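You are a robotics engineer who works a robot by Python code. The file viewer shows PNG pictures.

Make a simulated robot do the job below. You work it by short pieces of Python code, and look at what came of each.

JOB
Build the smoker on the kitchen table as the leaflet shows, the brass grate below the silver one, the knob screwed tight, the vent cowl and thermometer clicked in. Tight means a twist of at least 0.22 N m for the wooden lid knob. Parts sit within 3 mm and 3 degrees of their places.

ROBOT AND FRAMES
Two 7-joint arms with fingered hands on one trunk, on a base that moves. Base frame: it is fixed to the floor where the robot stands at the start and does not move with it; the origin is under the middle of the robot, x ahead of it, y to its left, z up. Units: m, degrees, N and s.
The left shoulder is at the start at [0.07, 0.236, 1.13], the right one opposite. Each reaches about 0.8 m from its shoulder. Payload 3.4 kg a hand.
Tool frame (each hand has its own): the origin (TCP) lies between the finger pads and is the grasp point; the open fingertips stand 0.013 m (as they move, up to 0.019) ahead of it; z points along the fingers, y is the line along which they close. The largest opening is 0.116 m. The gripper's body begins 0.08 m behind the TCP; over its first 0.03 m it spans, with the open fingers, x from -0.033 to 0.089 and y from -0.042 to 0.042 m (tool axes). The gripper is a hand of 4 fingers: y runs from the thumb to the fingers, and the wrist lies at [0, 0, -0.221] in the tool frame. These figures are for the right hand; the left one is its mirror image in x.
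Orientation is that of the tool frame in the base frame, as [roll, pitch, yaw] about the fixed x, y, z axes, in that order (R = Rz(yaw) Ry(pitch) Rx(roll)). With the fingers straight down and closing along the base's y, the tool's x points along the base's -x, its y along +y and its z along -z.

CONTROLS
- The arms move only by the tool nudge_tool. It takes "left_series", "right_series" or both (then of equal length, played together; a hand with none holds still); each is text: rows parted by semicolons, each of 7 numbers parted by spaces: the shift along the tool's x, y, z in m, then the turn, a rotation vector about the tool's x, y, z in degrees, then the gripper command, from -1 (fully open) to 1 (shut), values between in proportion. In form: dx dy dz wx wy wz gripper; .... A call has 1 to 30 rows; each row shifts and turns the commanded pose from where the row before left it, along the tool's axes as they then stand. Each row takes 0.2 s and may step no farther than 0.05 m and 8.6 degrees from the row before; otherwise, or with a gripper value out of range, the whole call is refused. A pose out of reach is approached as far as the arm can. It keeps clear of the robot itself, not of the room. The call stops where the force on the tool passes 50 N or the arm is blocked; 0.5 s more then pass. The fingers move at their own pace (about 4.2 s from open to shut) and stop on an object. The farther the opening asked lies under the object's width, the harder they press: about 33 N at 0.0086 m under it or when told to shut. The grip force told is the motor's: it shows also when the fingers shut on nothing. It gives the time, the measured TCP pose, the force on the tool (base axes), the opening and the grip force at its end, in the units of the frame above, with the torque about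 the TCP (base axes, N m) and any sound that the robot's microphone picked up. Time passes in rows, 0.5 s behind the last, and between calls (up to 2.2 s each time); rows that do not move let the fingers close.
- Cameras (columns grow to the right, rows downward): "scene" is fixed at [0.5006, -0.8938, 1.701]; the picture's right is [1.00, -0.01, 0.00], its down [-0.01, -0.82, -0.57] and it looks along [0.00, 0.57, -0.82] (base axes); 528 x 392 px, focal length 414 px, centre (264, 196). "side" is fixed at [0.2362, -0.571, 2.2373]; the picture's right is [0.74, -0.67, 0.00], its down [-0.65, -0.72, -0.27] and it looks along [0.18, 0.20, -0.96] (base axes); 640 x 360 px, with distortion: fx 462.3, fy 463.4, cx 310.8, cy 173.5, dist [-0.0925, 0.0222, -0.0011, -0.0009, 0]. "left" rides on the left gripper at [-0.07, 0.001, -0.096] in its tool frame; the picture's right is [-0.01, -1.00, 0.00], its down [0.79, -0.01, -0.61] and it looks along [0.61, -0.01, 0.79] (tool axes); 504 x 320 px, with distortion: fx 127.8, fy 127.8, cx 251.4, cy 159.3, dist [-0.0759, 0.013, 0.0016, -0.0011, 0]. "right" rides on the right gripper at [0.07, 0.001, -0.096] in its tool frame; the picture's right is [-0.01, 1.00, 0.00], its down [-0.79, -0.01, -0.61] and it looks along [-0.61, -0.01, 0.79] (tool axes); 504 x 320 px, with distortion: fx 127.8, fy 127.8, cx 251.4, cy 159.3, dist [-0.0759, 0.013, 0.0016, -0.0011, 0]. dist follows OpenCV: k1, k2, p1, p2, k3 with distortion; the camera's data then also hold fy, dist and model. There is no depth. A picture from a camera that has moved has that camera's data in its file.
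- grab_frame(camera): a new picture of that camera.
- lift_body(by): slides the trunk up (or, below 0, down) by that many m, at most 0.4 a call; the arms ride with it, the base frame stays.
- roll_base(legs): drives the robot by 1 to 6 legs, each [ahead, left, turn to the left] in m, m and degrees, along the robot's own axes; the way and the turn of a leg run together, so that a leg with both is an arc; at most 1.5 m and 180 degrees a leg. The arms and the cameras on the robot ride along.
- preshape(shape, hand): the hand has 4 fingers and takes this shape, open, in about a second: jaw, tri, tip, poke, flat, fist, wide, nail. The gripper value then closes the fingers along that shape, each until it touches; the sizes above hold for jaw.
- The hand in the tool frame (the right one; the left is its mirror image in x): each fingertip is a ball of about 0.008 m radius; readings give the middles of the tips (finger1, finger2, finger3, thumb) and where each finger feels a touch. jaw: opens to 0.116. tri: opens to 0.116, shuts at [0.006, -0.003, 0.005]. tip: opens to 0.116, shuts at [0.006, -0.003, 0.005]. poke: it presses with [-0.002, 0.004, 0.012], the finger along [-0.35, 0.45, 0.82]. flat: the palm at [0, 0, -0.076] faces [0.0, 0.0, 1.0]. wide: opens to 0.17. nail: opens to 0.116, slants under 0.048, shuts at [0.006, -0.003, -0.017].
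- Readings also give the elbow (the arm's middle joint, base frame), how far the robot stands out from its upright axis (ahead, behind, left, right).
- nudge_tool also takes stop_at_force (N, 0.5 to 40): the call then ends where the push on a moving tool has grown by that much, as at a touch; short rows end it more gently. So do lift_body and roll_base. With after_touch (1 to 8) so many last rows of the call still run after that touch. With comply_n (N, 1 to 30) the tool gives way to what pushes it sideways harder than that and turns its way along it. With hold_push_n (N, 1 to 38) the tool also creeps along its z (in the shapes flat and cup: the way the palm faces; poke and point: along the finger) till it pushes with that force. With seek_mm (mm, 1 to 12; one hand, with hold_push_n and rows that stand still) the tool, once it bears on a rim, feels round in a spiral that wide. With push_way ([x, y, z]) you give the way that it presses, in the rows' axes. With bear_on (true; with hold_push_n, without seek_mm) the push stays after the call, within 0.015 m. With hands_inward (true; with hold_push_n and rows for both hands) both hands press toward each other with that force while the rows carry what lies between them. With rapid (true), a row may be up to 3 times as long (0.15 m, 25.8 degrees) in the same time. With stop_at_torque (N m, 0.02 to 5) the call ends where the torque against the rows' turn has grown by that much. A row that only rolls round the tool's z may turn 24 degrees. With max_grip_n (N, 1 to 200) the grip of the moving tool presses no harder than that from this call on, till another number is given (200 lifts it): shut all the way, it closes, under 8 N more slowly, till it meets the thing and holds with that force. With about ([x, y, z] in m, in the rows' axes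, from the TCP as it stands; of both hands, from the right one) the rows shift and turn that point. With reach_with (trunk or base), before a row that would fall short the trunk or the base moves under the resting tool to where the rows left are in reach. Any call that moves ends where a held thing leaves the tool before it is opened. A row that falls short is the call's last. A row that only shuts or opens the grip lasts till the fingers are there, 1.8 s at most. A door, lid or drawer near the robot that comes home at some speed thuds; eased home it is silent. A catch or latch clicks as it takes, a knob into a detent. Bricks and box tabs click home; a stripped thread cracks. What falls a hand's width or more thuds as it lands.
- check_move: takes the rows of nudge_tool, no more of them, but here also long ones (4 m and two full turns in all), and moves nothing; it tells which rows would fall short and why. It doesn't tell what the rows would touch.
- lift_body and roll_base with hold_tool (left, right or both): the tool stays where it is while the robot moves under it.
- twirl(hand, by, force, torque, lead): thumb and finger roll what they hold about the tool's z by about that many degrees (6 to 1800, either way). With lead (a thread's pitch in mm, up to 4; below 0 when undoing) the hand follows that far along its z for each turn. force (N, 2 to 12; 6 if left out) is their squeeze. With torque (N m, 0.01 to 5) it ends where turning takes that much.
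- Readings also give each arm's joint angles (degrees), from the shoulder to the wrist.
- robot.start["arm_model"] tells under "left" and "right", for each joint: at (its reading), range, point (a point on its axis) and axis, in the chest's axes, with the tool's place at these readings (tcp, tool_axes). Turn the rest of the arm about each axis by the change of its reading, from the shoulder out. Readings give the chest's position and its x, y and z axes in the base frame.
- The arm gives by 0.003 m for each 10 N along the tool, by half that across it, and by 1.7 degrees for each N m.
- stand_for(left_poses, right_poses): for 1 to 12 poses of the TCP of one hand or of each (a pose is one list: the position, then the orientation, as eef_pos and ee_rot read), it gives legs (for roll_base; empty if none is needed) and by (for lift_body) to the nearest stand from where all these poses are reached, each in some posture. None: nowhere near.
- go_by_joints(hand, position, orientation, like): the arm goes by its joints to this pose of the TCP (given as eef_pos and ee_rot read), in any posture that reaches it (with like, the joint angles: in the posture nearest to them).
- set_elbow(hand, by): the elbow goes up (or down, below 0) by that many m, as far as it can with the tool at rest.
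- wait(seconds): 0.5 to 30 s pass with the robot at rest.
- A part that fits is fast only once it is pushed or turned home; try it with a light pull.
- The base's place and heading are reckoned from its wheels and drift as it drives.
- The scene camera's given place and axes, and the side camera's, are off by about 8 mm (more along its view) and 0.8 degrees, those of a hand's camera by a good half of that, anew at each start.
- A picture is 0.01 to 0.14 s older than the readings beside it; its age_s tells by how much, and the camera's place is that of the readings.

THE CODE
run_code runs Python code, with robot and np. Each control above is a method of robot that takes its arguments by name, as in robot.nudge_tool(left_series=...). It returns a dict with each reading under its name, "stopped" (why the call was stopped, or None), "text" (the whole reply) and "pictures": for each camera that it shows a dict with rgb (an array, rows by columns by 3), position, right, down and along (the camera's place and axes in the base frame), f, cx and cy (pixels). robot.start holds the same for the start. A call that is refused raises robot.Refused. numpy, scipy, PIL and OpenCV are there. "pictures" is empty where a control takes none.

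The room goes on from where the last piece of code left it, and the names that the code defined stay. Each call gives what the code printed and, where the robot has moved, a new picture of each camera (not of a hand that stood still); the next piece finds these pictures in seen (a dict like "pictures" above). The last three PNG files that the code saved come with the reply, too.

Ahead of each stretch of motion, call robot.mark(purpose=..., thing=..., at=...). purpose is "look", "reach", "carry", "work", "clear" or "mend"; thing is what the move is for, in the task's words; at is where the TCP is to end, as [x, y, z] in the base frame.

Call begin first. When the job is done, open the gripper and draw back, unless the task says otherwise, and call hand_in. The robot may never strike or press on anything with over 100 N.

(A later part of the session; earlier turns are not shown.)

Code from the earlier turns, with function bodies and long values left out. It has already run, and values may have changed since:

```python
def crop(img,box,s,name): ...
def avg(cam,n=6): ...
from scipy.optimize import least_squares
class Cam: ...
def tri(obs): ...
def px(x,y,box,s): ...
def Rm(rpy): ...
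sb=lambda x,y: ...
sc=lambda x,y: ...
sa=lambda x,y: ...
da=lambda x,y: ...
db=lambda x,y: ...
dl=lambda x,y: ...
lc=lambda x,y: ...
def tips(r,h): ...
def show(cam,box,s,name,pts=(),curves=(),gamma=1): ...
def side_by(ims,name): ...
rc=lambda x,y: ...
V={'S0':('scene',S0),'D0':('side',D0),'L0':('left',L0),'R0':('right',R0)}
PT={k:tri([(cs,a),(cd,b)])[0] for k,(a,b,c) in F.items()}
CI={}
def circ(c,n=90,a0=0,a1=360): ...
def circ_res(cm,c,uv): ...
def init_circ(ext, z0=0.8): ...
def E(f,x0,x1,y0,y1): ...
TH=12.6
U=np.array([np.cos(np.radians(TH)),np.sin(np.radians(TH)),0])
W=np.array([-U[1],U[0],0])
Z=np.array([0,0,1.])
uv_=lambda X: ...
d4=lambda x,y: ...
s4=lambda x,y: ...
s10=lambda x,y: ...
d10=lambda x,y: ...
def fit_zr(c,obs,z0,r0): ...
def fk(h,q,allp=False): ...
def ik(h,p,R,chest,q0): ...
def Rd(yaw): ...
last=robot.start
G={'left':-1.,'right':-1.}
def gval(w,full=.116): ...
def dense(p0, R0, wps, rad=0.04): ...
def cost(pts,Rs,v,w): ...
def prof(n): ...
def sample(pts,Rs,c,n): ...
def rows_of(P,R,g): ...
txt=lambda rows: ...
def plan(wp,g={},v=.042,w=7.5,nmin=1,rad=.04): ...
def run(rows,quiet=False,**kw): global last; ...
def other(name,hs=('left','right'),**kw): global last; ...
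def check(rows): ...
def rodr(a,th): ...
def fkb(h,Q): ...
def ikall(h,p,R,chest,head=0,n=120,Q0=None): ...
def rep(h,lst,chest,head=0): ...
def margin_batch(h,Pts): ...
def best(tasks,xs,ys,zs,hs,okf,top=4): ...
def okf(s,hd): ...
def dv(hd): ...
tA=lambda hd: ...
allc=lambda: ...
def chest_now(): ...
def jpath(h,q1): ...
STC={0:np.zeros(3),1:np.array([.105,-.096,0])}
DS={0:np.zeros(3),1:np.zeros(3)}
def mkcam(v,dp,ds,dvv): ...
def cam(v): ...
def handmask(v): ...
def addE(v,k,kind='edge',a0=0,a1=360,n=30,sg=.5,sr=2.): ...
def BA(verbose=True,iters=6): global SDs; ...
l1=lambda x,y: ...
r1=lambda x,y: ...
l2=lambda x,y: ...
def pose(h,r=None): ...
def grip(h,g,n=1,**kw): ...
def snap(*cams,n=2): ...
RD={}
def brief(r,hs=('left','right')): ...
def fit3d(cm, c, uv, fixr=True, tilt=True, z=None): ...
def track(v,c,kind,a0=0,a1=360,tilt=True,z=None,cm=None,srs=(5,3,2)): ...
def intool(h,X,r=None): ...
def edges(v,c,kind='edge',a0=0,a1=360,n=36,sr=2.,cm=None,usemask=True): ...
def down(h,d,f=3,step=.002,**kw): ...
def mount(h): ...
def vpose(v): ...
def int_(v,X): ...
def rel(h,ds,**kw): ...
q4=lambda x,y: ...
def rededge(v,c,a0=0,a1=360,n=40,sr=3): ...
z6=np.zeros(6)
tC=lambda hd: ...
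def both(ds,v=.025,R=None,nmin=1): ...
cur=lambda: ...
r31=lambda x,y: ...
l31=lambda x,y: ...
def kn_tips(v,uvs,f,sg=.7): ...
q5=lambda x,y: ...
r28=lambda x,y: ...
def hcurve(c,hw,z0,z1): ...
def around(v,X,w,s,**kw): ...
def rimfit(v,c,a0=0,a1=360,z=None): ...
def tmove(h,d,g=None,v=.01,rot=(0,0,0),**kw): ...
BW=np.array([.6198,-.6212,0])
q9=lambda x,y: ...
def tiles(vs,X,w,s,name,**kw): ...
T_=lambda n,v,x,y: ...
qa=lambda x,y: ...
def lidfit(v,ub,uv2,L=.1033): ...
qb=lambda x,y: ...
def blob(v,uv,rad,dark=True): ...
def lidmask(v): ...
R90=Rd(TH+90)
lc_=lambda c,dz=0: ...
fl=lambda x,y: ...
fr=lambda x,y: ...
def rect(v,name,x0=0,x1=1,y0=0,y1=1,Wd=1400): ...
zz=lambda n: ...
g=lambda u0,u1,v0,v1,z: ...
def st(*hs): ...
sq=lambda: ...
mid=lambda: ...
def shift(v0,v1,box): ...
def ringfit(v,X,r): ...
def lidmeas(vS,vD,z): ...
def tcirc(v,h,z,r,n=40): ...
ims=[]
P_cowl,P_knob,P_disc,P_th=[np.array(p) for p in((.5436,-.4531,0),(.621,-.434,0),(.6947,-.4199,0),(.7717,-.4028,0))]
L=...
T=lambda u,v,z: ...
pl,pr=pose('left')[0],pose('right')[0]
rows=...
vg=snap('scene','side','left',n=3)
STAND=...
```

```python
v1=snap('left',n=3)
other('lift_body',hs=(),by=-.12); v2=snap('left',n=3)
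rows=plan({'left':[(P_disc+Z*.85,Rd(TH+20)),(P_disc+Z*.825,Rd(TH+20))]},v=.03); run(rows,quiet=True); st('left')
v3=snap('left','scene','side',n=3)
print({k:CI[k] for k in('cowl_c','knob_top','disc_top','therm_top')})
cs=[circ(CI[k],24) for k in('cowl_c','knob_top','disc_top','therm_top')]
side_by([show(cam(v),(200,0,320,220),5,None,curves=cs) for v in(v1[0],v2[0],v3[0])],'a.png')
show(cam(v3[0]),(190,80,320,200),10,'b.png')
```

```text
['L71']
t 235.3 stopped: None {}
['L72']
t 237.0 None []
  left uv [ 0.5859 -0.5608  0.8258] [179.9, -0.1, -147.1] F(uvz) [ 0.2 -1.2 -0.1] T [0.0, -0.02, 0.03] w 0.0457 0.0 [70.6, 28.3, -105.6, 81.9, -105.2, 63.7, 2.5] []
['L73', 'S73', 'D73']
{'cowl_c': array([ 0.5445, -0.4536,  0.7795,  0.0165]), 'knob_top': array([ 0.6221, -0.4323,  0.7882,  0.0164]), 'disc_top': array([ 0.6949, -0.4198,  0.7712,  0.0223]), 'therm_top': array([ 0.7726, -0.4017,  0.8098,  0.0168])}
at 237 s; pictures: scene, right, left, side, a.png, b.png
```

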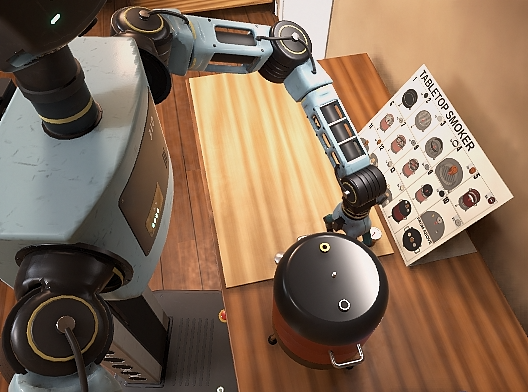

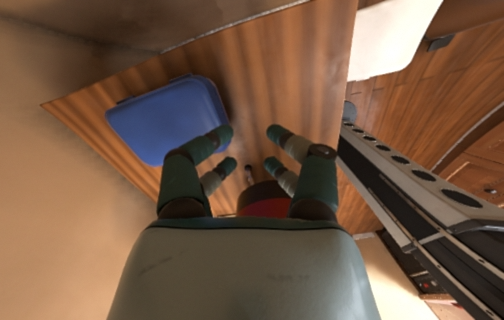

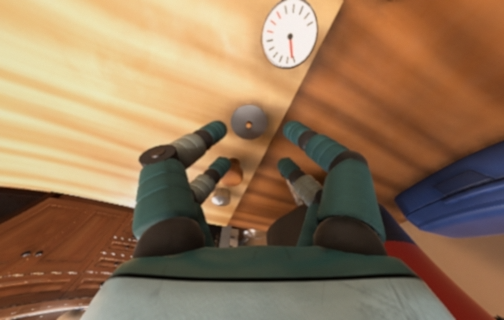

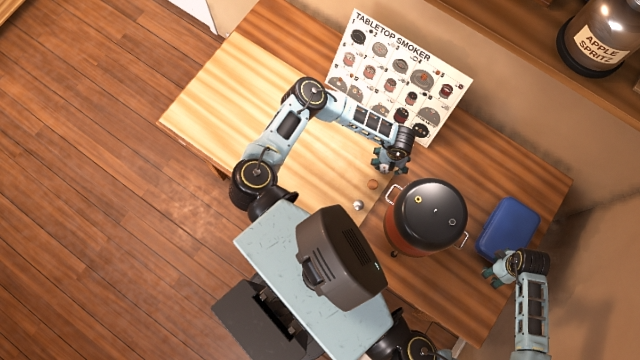

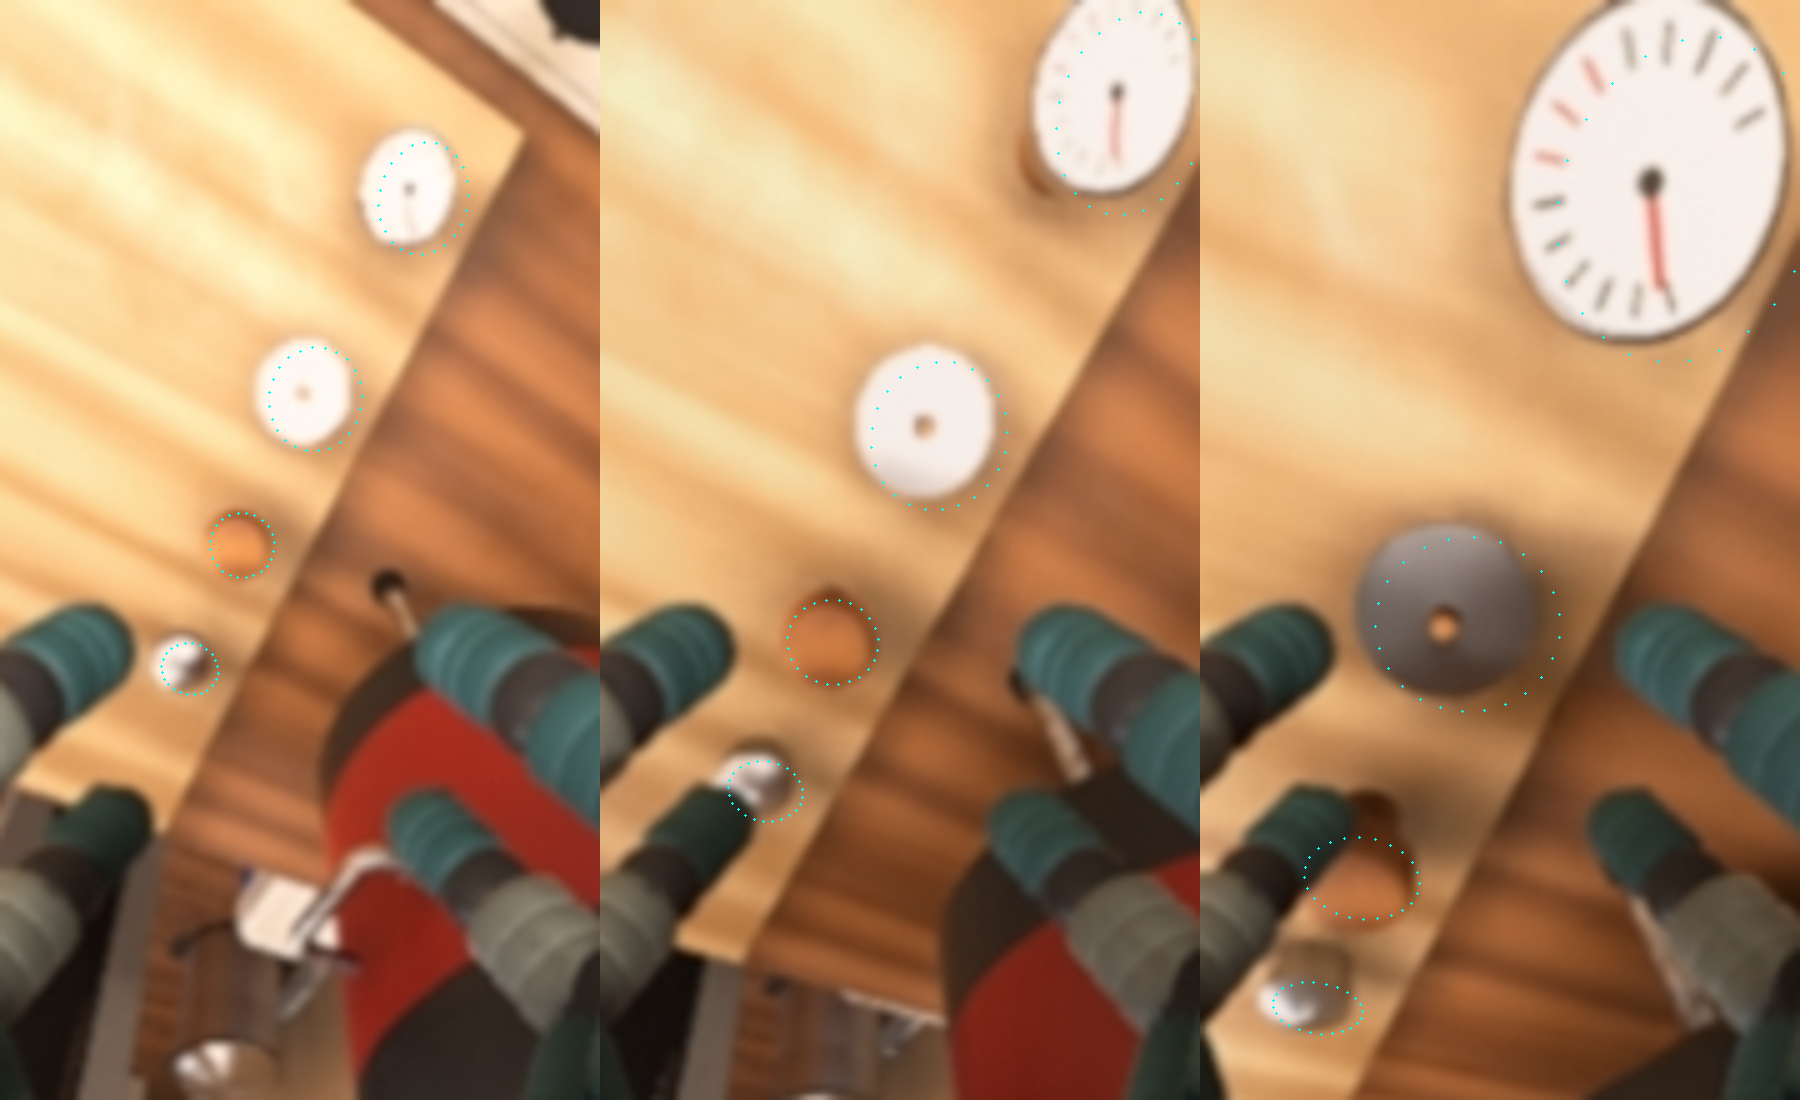

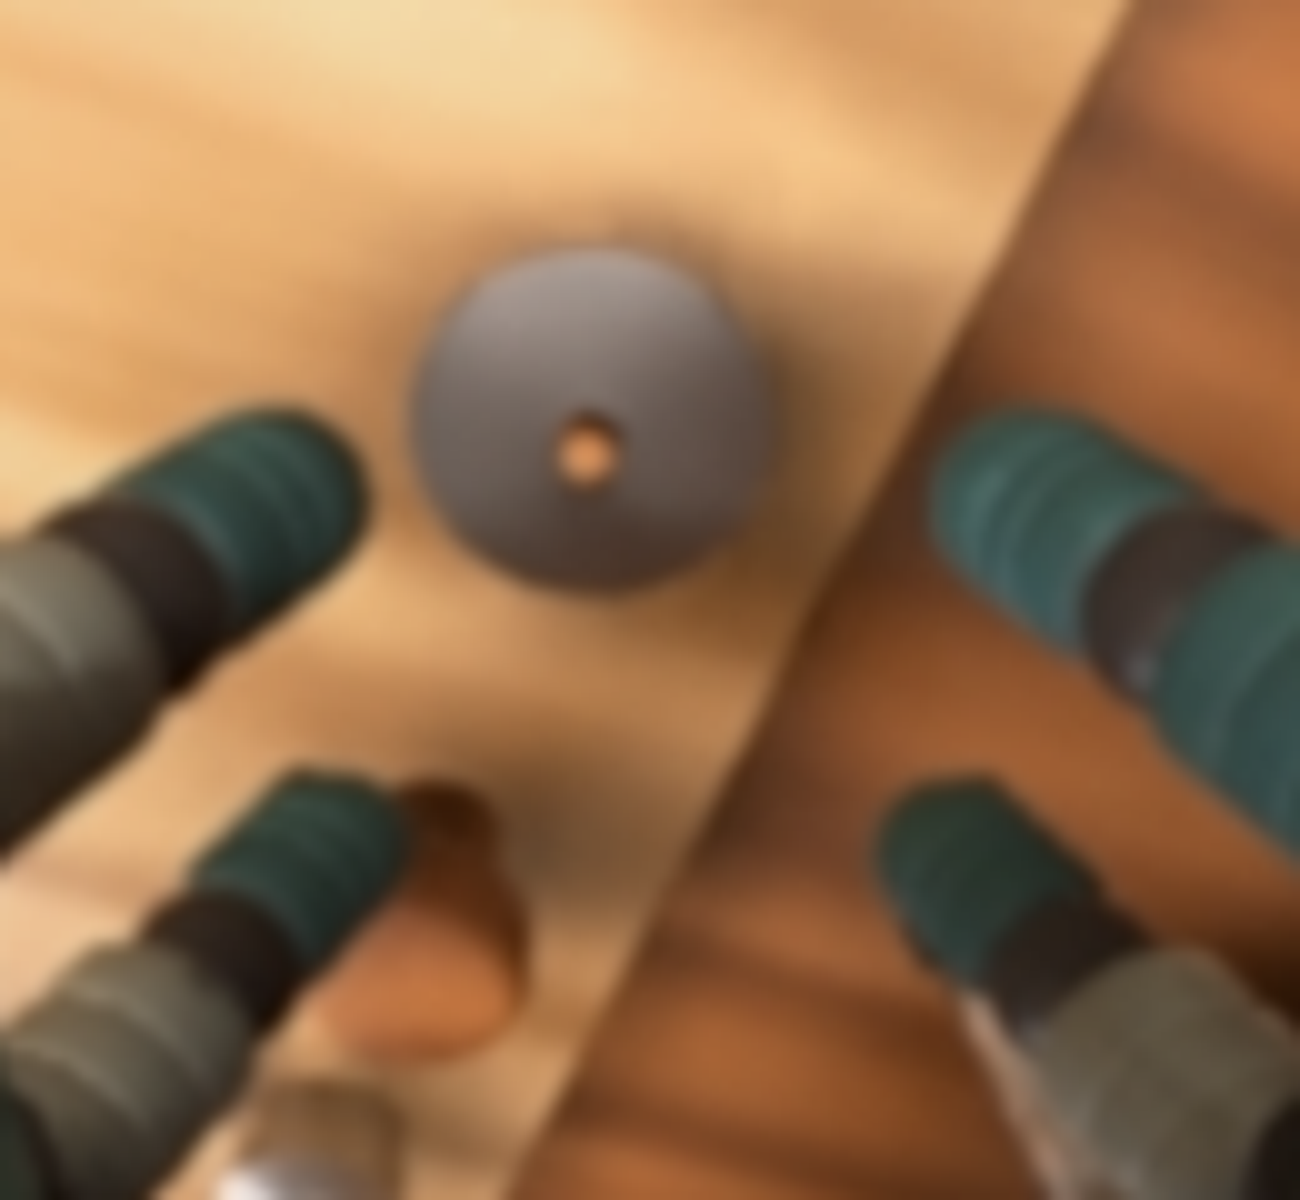

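```python
print(DS)
ob={v:blob(v,px(x-600*i,y,(200,0),5),r) for i,(v,x,y,r) in enumerate([('L71',409,189,2),('L72',1117,92,2.5),('L73',1651,182,4)])}; print(ob)
X,e=tri([(cam(v),ob[v]) for v in ob]); print(X,e,PT['therm'],PT['disc'])
for v in ob: print(v,cam(v).onz(ob[v],.8105))
```

```text
{0: array([-0., -0., -0.]), 1: array([-0.0013,  0.0011,  0.0007]), 2: array([0.0008, 0.0005, 0.0003]), 3: array([ 0.0006,  0.0006, -0.0012]), 4: array([ 0.0006,  0.0006, -0.0012]), 5: array([ 0.0006,  0.0006, -0.0012]), 6: array([ 0.0006,  0.0006, -0.0012])}
{'L71': array([281.4371,  37.3876]), 'L72': array([302.8997,  18.1556]), 'L73': array([289.7387,  36.2556])}
[ 0.7704 -0.3949  0.8181] [ 0.2402 -0.4265 -0.0712 -0.0408 -0.0199  0.1631] [ 0.7718 -0.4027  0.8111] [ 0.6947 -0.4199  0.7716]
L71 [ 0.7714 -0.3954  0.8105]
L72 [ 0.7731 -0.3956  0.8105]
L73 [ 0.7723 -0.3956  0.8105]
at 237 s; pictures: none, as the robot has not moved
```

```python
def cfit(v,c,kind='edge',a0=0,a1=360,z=None,srs=(5,3,2),img=None):
    c=np.array(c,float); cm=cam(v)
    if img=='sat':
        im=cm.rgb.astype(float); s=(im[...,0]-im[...,2]); cm.rgb=np.dstack([s]*3)
    for sr in srs:
        e=edges(v,c,kind,a0,a1,60,sr,cm,usemask=False); o=fit3d(cm,c,e,tilt=False,z=z); c[:3]=o[0]
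    return c,o[2],e
E={}
for v in('L71','L72','L73'):
    c,res,e=cfit(v,[.695,-.414,.771,.022],'out+',img='sat',srs=(3,2,2)); E[v]=e; print(v,c,res,len(e))
def joint(E,c0):
    f=lambda c:np.concatenate([(np.linalg.norm(cam(v).onz(E[v],c[2])[:,:2]-c[:2],axis=1)-c[3])*1000 for v in E])
    s=least_squares(f,c0,loss='soft_l1',f_scale=.4,x_scale=.01); return s.x,np.median(np.abs(s.fun))
print(joint(E,c))
for v in('D70','D62','D57','S0','D0','S17'):
    try:
        c,res,e=cfit(v,[.695,-.420,.771,.022],'out+',img='sat',z=.771,srs=(2,2)); print(v,c,np.median(np.linalg.norm(cam(v).onz(e,.771)[:,:2]-c[:2],axis=1)),len(e))
    except Exception as ex: print(v,ex)
ims=[]
for v in V:
    cm=cam(v); d=P_disc+Z*.77-cm.pos; dist=np.linalg.norm(d); el=np.degrees(np.arcsin(-d[2]/dist)); q=cm.proj(P_disc+Z*.77)
    if v[0] in 'LR' and dist<.33 and el<60 and d@cm.M[2]/dist>.35 and 5<q[0]<499 and 5<q[1]<315 and not handmask(v)[int(q[1]),int(q[0])]: print(v,dist.round(3),el.round(),q.round())
tiles(['S0'],(P_disc+P_knob)/2+Z*.78,62,15,'a')
```

```text
L71 [ 0.6936 -0.4131  0.7716  0.022 ] 0.20358998652539317 60
L72 [ 0.695  -0.4129  0.7751  0.022 ] 0.14917784841706264 60
L73 [ 0.6945 -0.4136  0.7704  0.022 ] 0.11970726126751818 60
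(array([ 0.6942, -0.4136,  0.7694,  0.0223]), np.float64(0.3229657151752434))
D70 [ 0.6949 -0.4195  0.771   0.022 ] 0.022013563079613108 60
D62 [ 0.6951 -0.4193  0.771   0.022 ] 0.02201443645800317 60
D57 [ 0.6966 -0.4199  0.771   0.022 ] 0.020659528074019162 45
S0 [ 0.6947 -0.42    0.771   0.022 ] 0.02299880290574933 60
D0 [ 0.6949 -0.4194  0.771   0.022 ] 0.022022911909793653 60
S17 [ 0.6889 -0.4239  0.771   0.022 ] 0.021846689735715106 17
L41 0.308 53.0 [127.  21.]
L46 0.328 56.0 [142.  25.]
L47 0.207 37.0 [365. 153.]
L48 0.195 32.0 [379. 163.]
at 237 s; pictures: a.png
```

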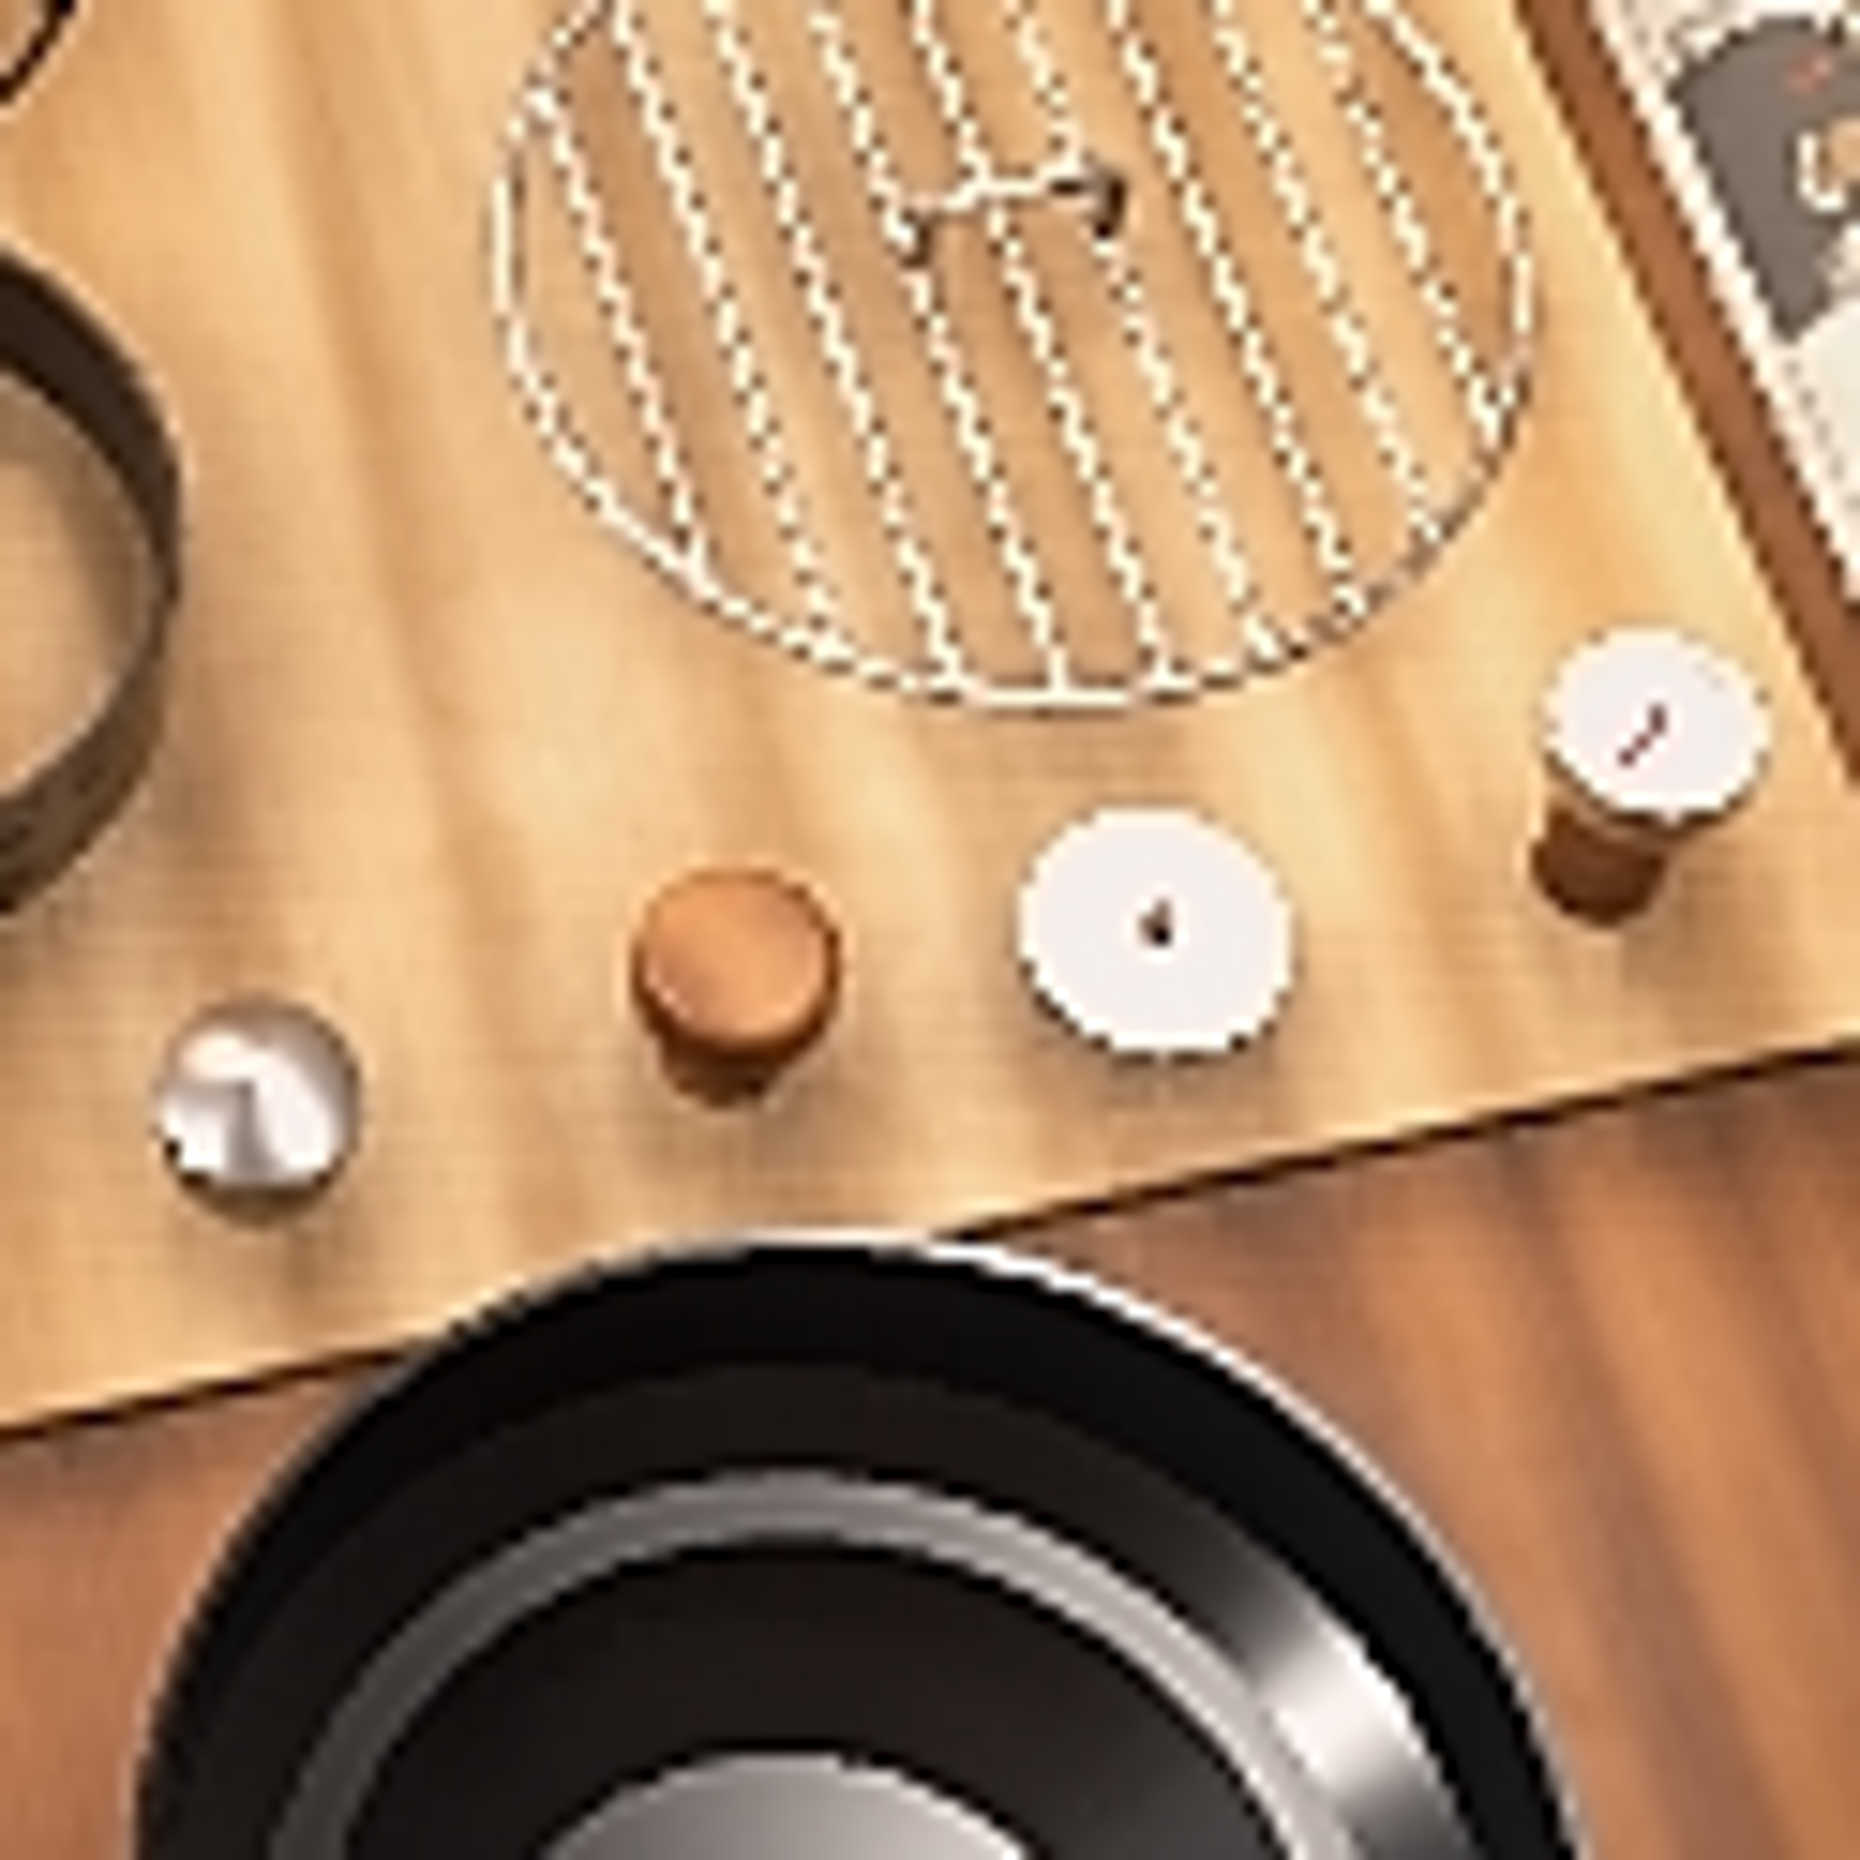

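```python
DS[6]=DS[5]+[0,0,-.008]
c,res,e=cfit('L73',[.695,-.417,.771,.022],'out+',img='sat',srs=(3,2,2)); DS[6][:2]+=np.array([.6949,-.4196])-c[:2]; print(DS[6])
P_disc=np.array([.6949,-.4196,0])
side_by([around(v,(P_disc+P_knob)/2+Z*.775,60,8,gamma=.8) for v in('L47','L48')],'a.png')
for v in('L47','L48'):
    print(cfit(v,np.r_[P_disc[:2],.771,.022],'out+',img='sat',srs=(2,2),z=.771)[:2], cam(v).pos)
rect('R58','b.png',0,.62,.62,1,1800); rect('L73','c.png',0,1,.62,1,1800)
```

```text
[ 0.     -0.0016 -0.0092]
(array([ 0.6952, -0.4175,  0.771 ,  0.022 ]), np.float64(0.6203299793432187)) [ 0.7468 -0.2626  0.8944]
(array([ 0.6956, -0.4186,  0.771 ,  0.022 ]), np.float64(0.6877365472209955)) [ 0.7455 -0.2624  0.8734]
at 237 s; pictures: a.png, b.png, c.png
```

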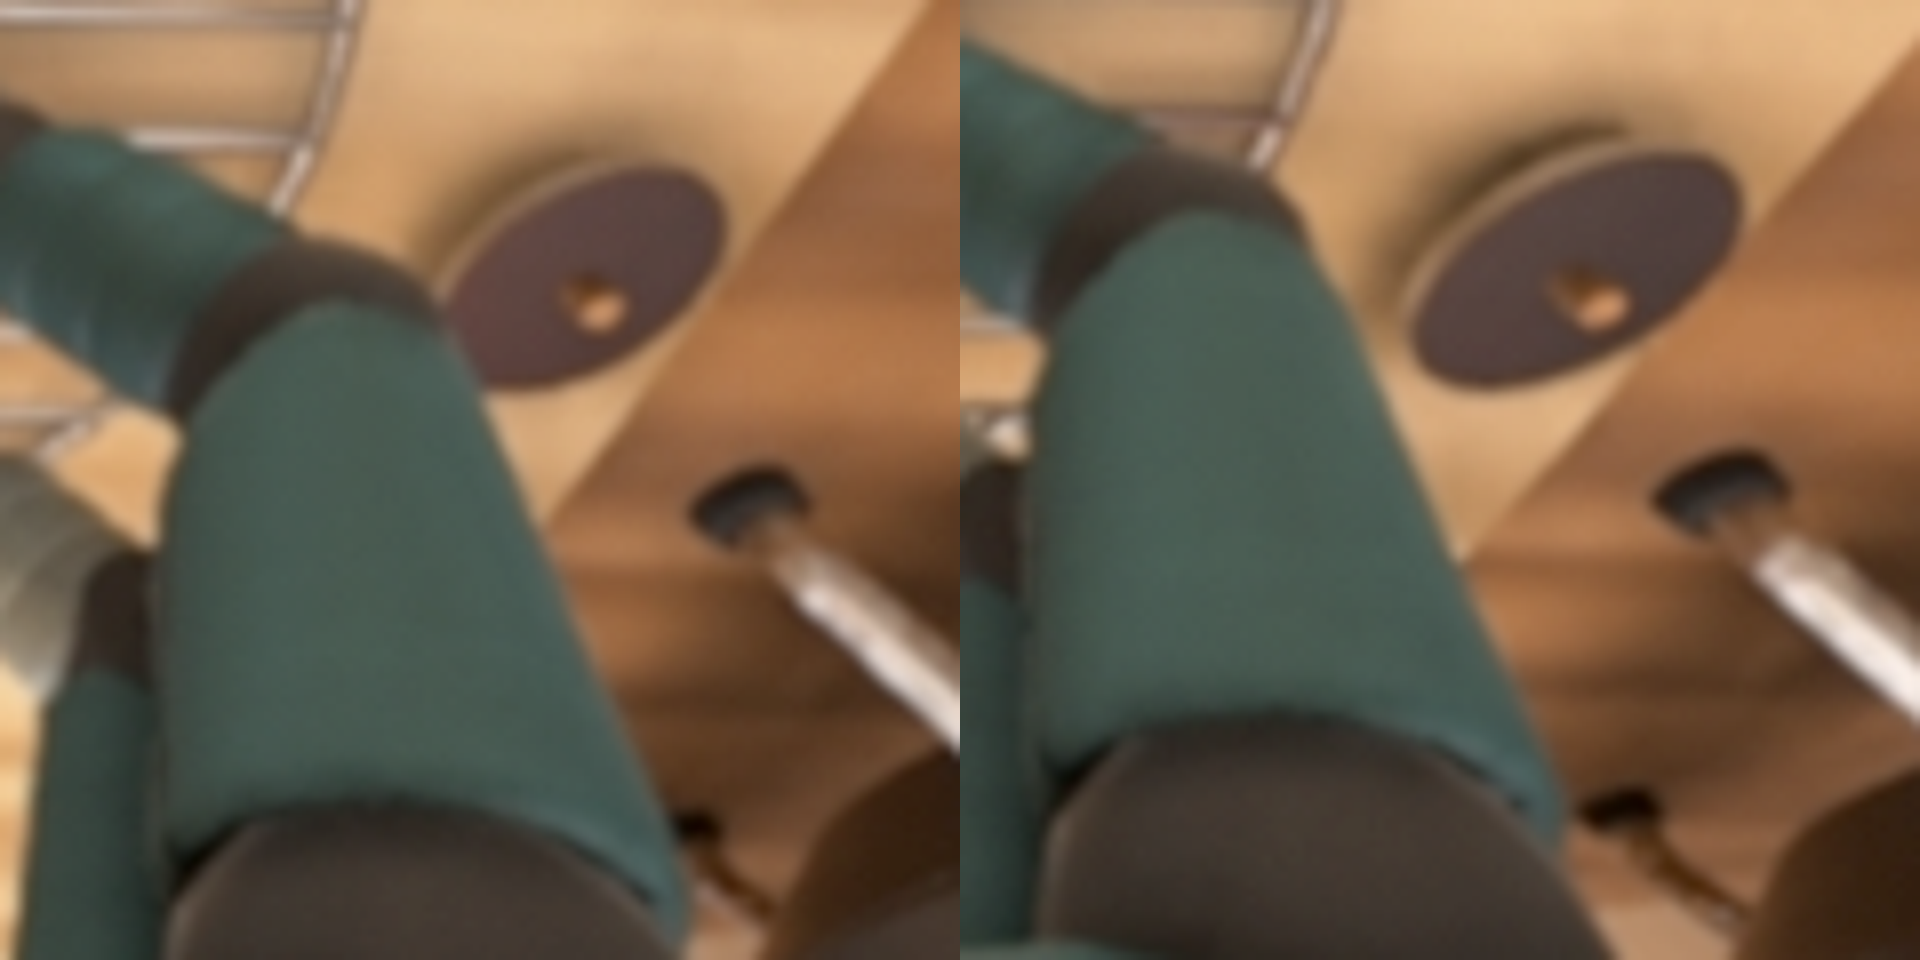

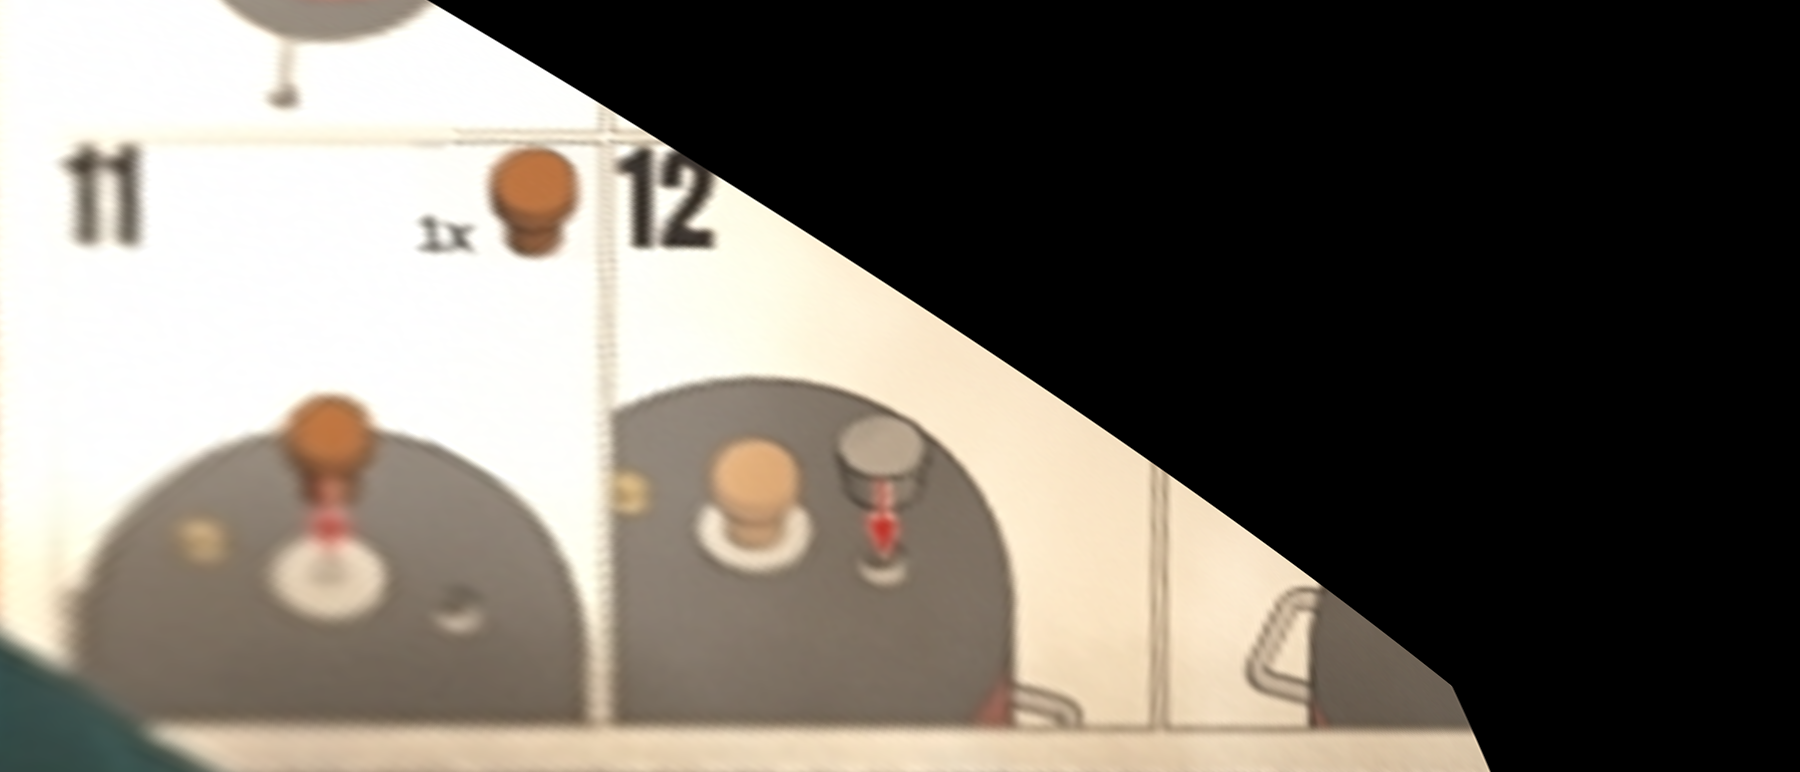

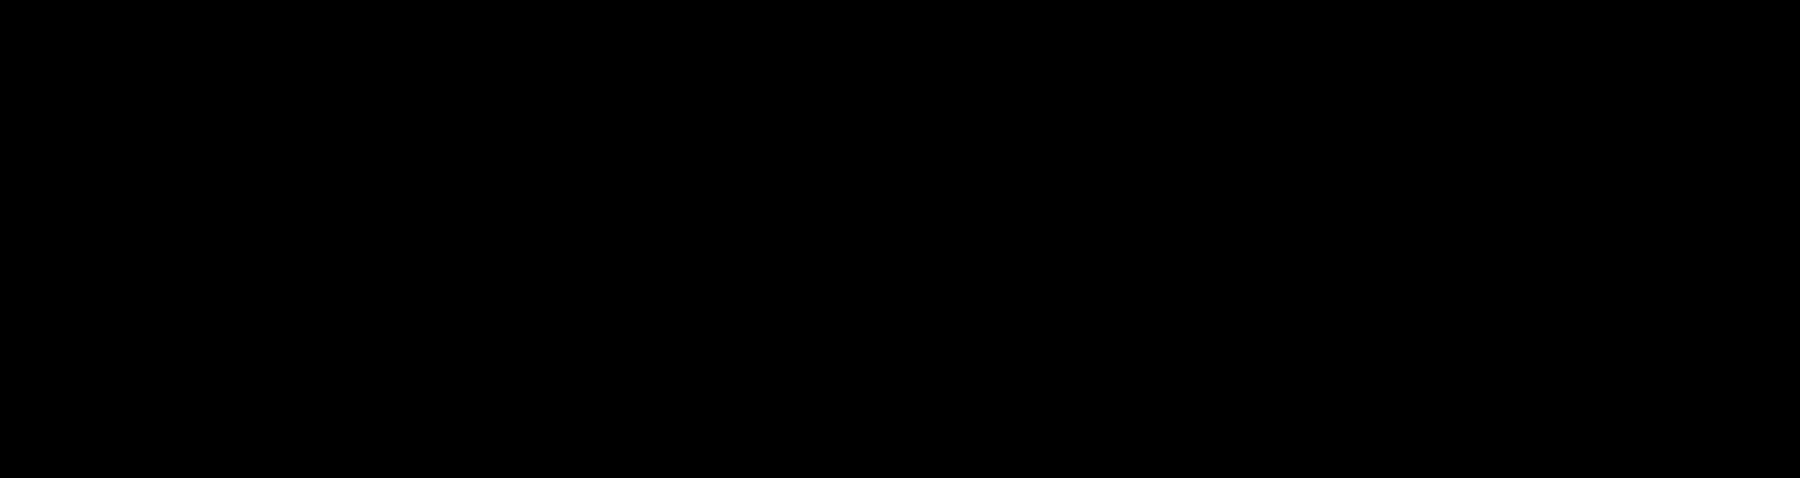

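```python
rows=plan({'left':[(P_disc+Z*.80,Rd(TH+20),.01),(P_disc+Z*.7785,Rd(TH+20))]},v=.018); run(rows,quiet=True); st('left')
v=snap('left',n=3)[0]
c,res,e=cfit(v,np.r_[P_disc[:2],.770,.022],'out+',img='sat',srs=(3,2,2)); print(c,res,int_(v,c[:3]),last['left_fingertips'])
show(cam(v),(190,90,320,220),9,'a.png',curves=[circ(c,40)])
```

```text
t 238.4 None []
  left uv [ 0.5865 -0.5614  0.776 ] [179.9, 0.0, -147.1] F(uvz) [-0.7 -0.4 -0.4] T [-0.02, 0.01, -0.01] w 0.0457 0.1 [65.3, 25.1, -106.6, 73.2, -106.4, 58.6, -0.9] []
['L74']
[ 0.6932 -0.4209  0.7705  0.022 ] 0.19079292490229924 [-0.      0.0004  0.0054] [[-0.0195, 0.0309, 0.0034], [0.0195, 0.0317, 0.005], [0.0178, -0.0311, 0.004], [-0.0193, -0.0302, 0.0045]]
at 238 s; pictures: scene, left, side, a.png
```

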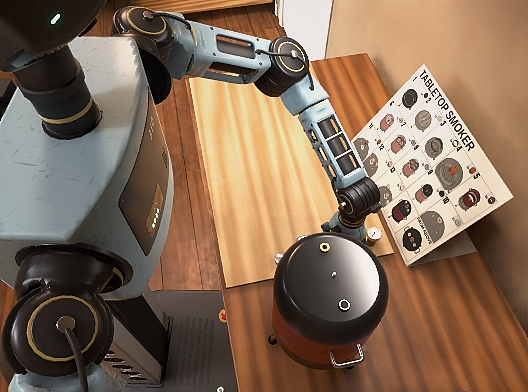

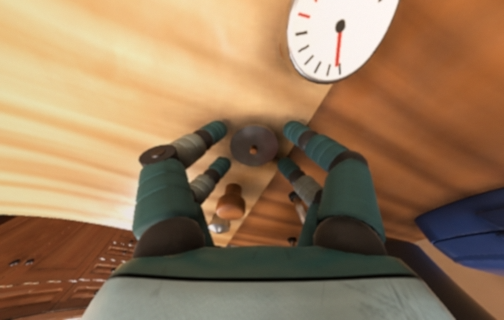

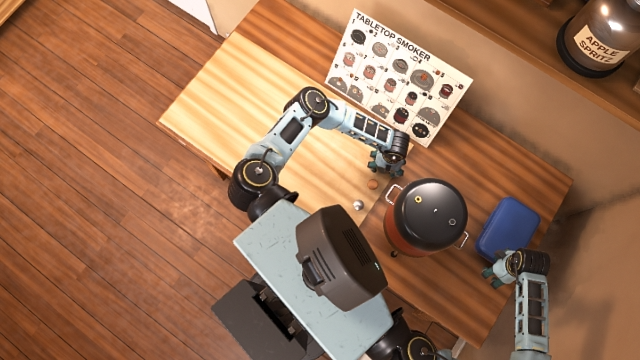

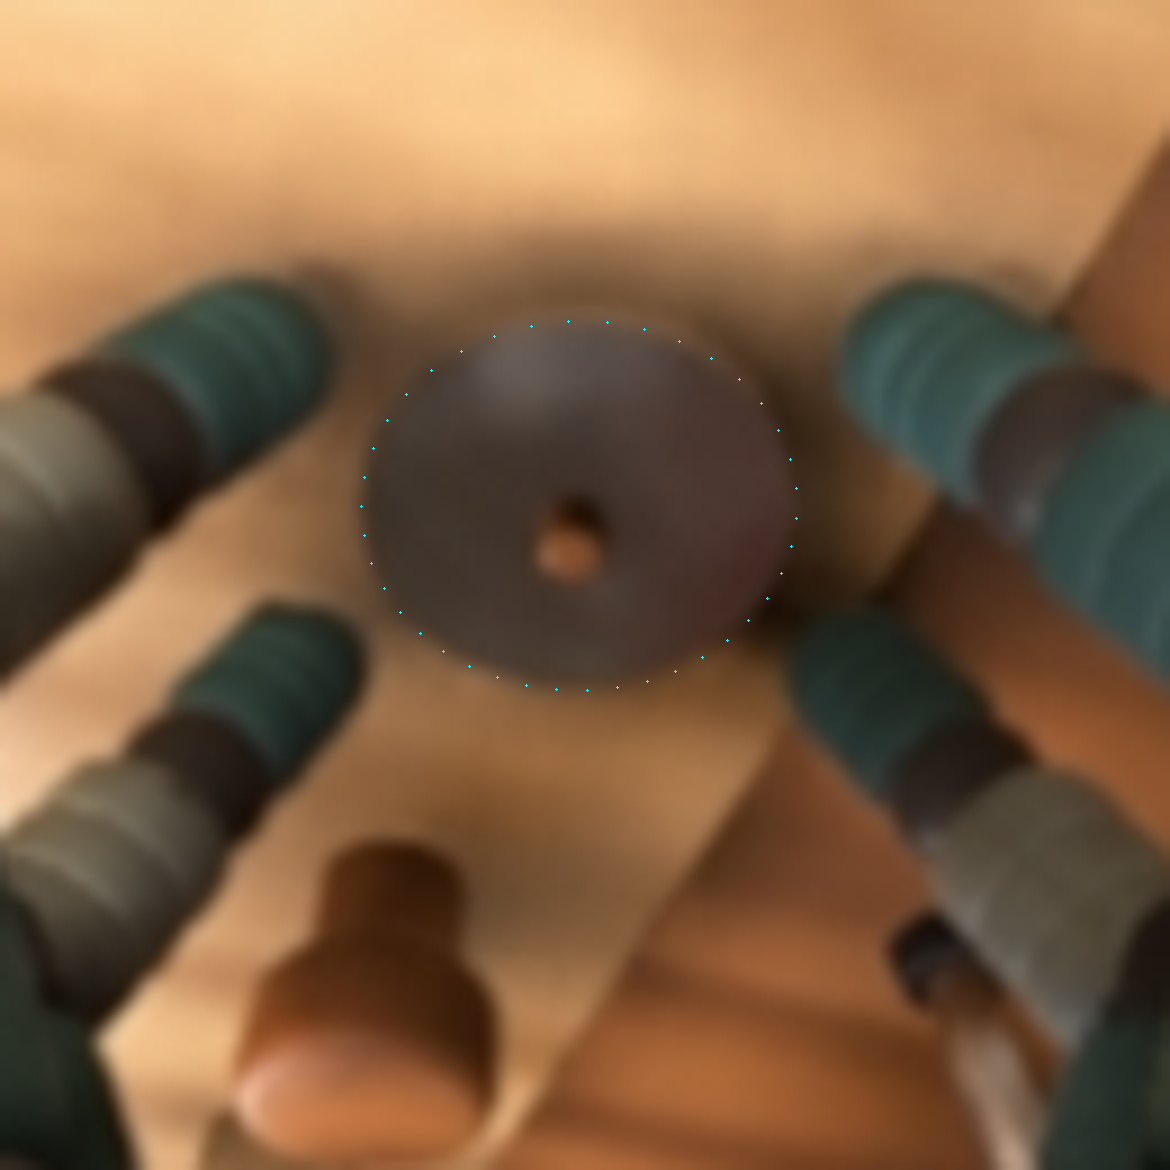

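```python
run({'left':[np.r_[0,.0002,.001,0,0,0,G['left']]]*2+[np.r_[z6,1]]*2},quiet=True,max_grip_n=8); st('left')
if last['left_finger_force']<5: grip('left',1,1,quiet=True); st('left')
v=snap('left',n=3)[0]
def discfit(v):
    p,R=vpose(v); c=np.r_[p+R@[0,0,.0035],.022]; cm=cam(v); im=cm.rgb.astype(float); s=(im[...,0]-im[...,2]); cm.rgb=np.dstack([s]*3)
    yaw=np.degrees(np.arctan2(-R[1,0],-R[0,0]))
    for sr in(3,2,2):
        e=np.vstack([edges(v,c,'out+',yaw+a-w,yaw+a+w,12,sr,cm,usemask=False) for a,w in((0,22),(90,12),(180,25),(270,12))]); o=fit3d(cm,c,e,tilt=False); c[:3]=o[0]
    print('disc in tool',int_(v,c[:3]),o[2],'tilt',fit3d(cm,c,e)[1]); return c
c=discfit(v); print(last['left_fingertips'])
show(cam(v),(190,90,320,220),9,'a.png',curves=[circ(c,40)])
```

```text
t 240.3 None []
  left uv [ 0.5864 -0.5622  0.7749] [-180.0, 0.0, -147.1] F(uvz) [-0.2  0.4 -0.4] T [-0.01, -0.01, -0.01] w 0.0235 8.0 [65.1, 24.9, -106.6, 72.9, -106.5, 58.4, -1.0] ['left_touch: [[-0.0147, 0.0152, 0.0043], [0.0154, 0.0146, 0.0043], [0.0142, -0.0149, 0.0037], [-0.0157, -0.0146, 0.0038]]']
['L75']
disc in tool [0.0014 0.0002 0.0046] 0.10176585477307196 tilt [-1.2168  0.4277]
[[-0.0186, 0.0183, 0.0039], [0.0195, 0.0204, 0.0041], [0.0184, -0.0194, 0.004], [-0.0187, -0.0174, 0.0043]]
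at 240 s; pictures: scene, left, side, a.png
```

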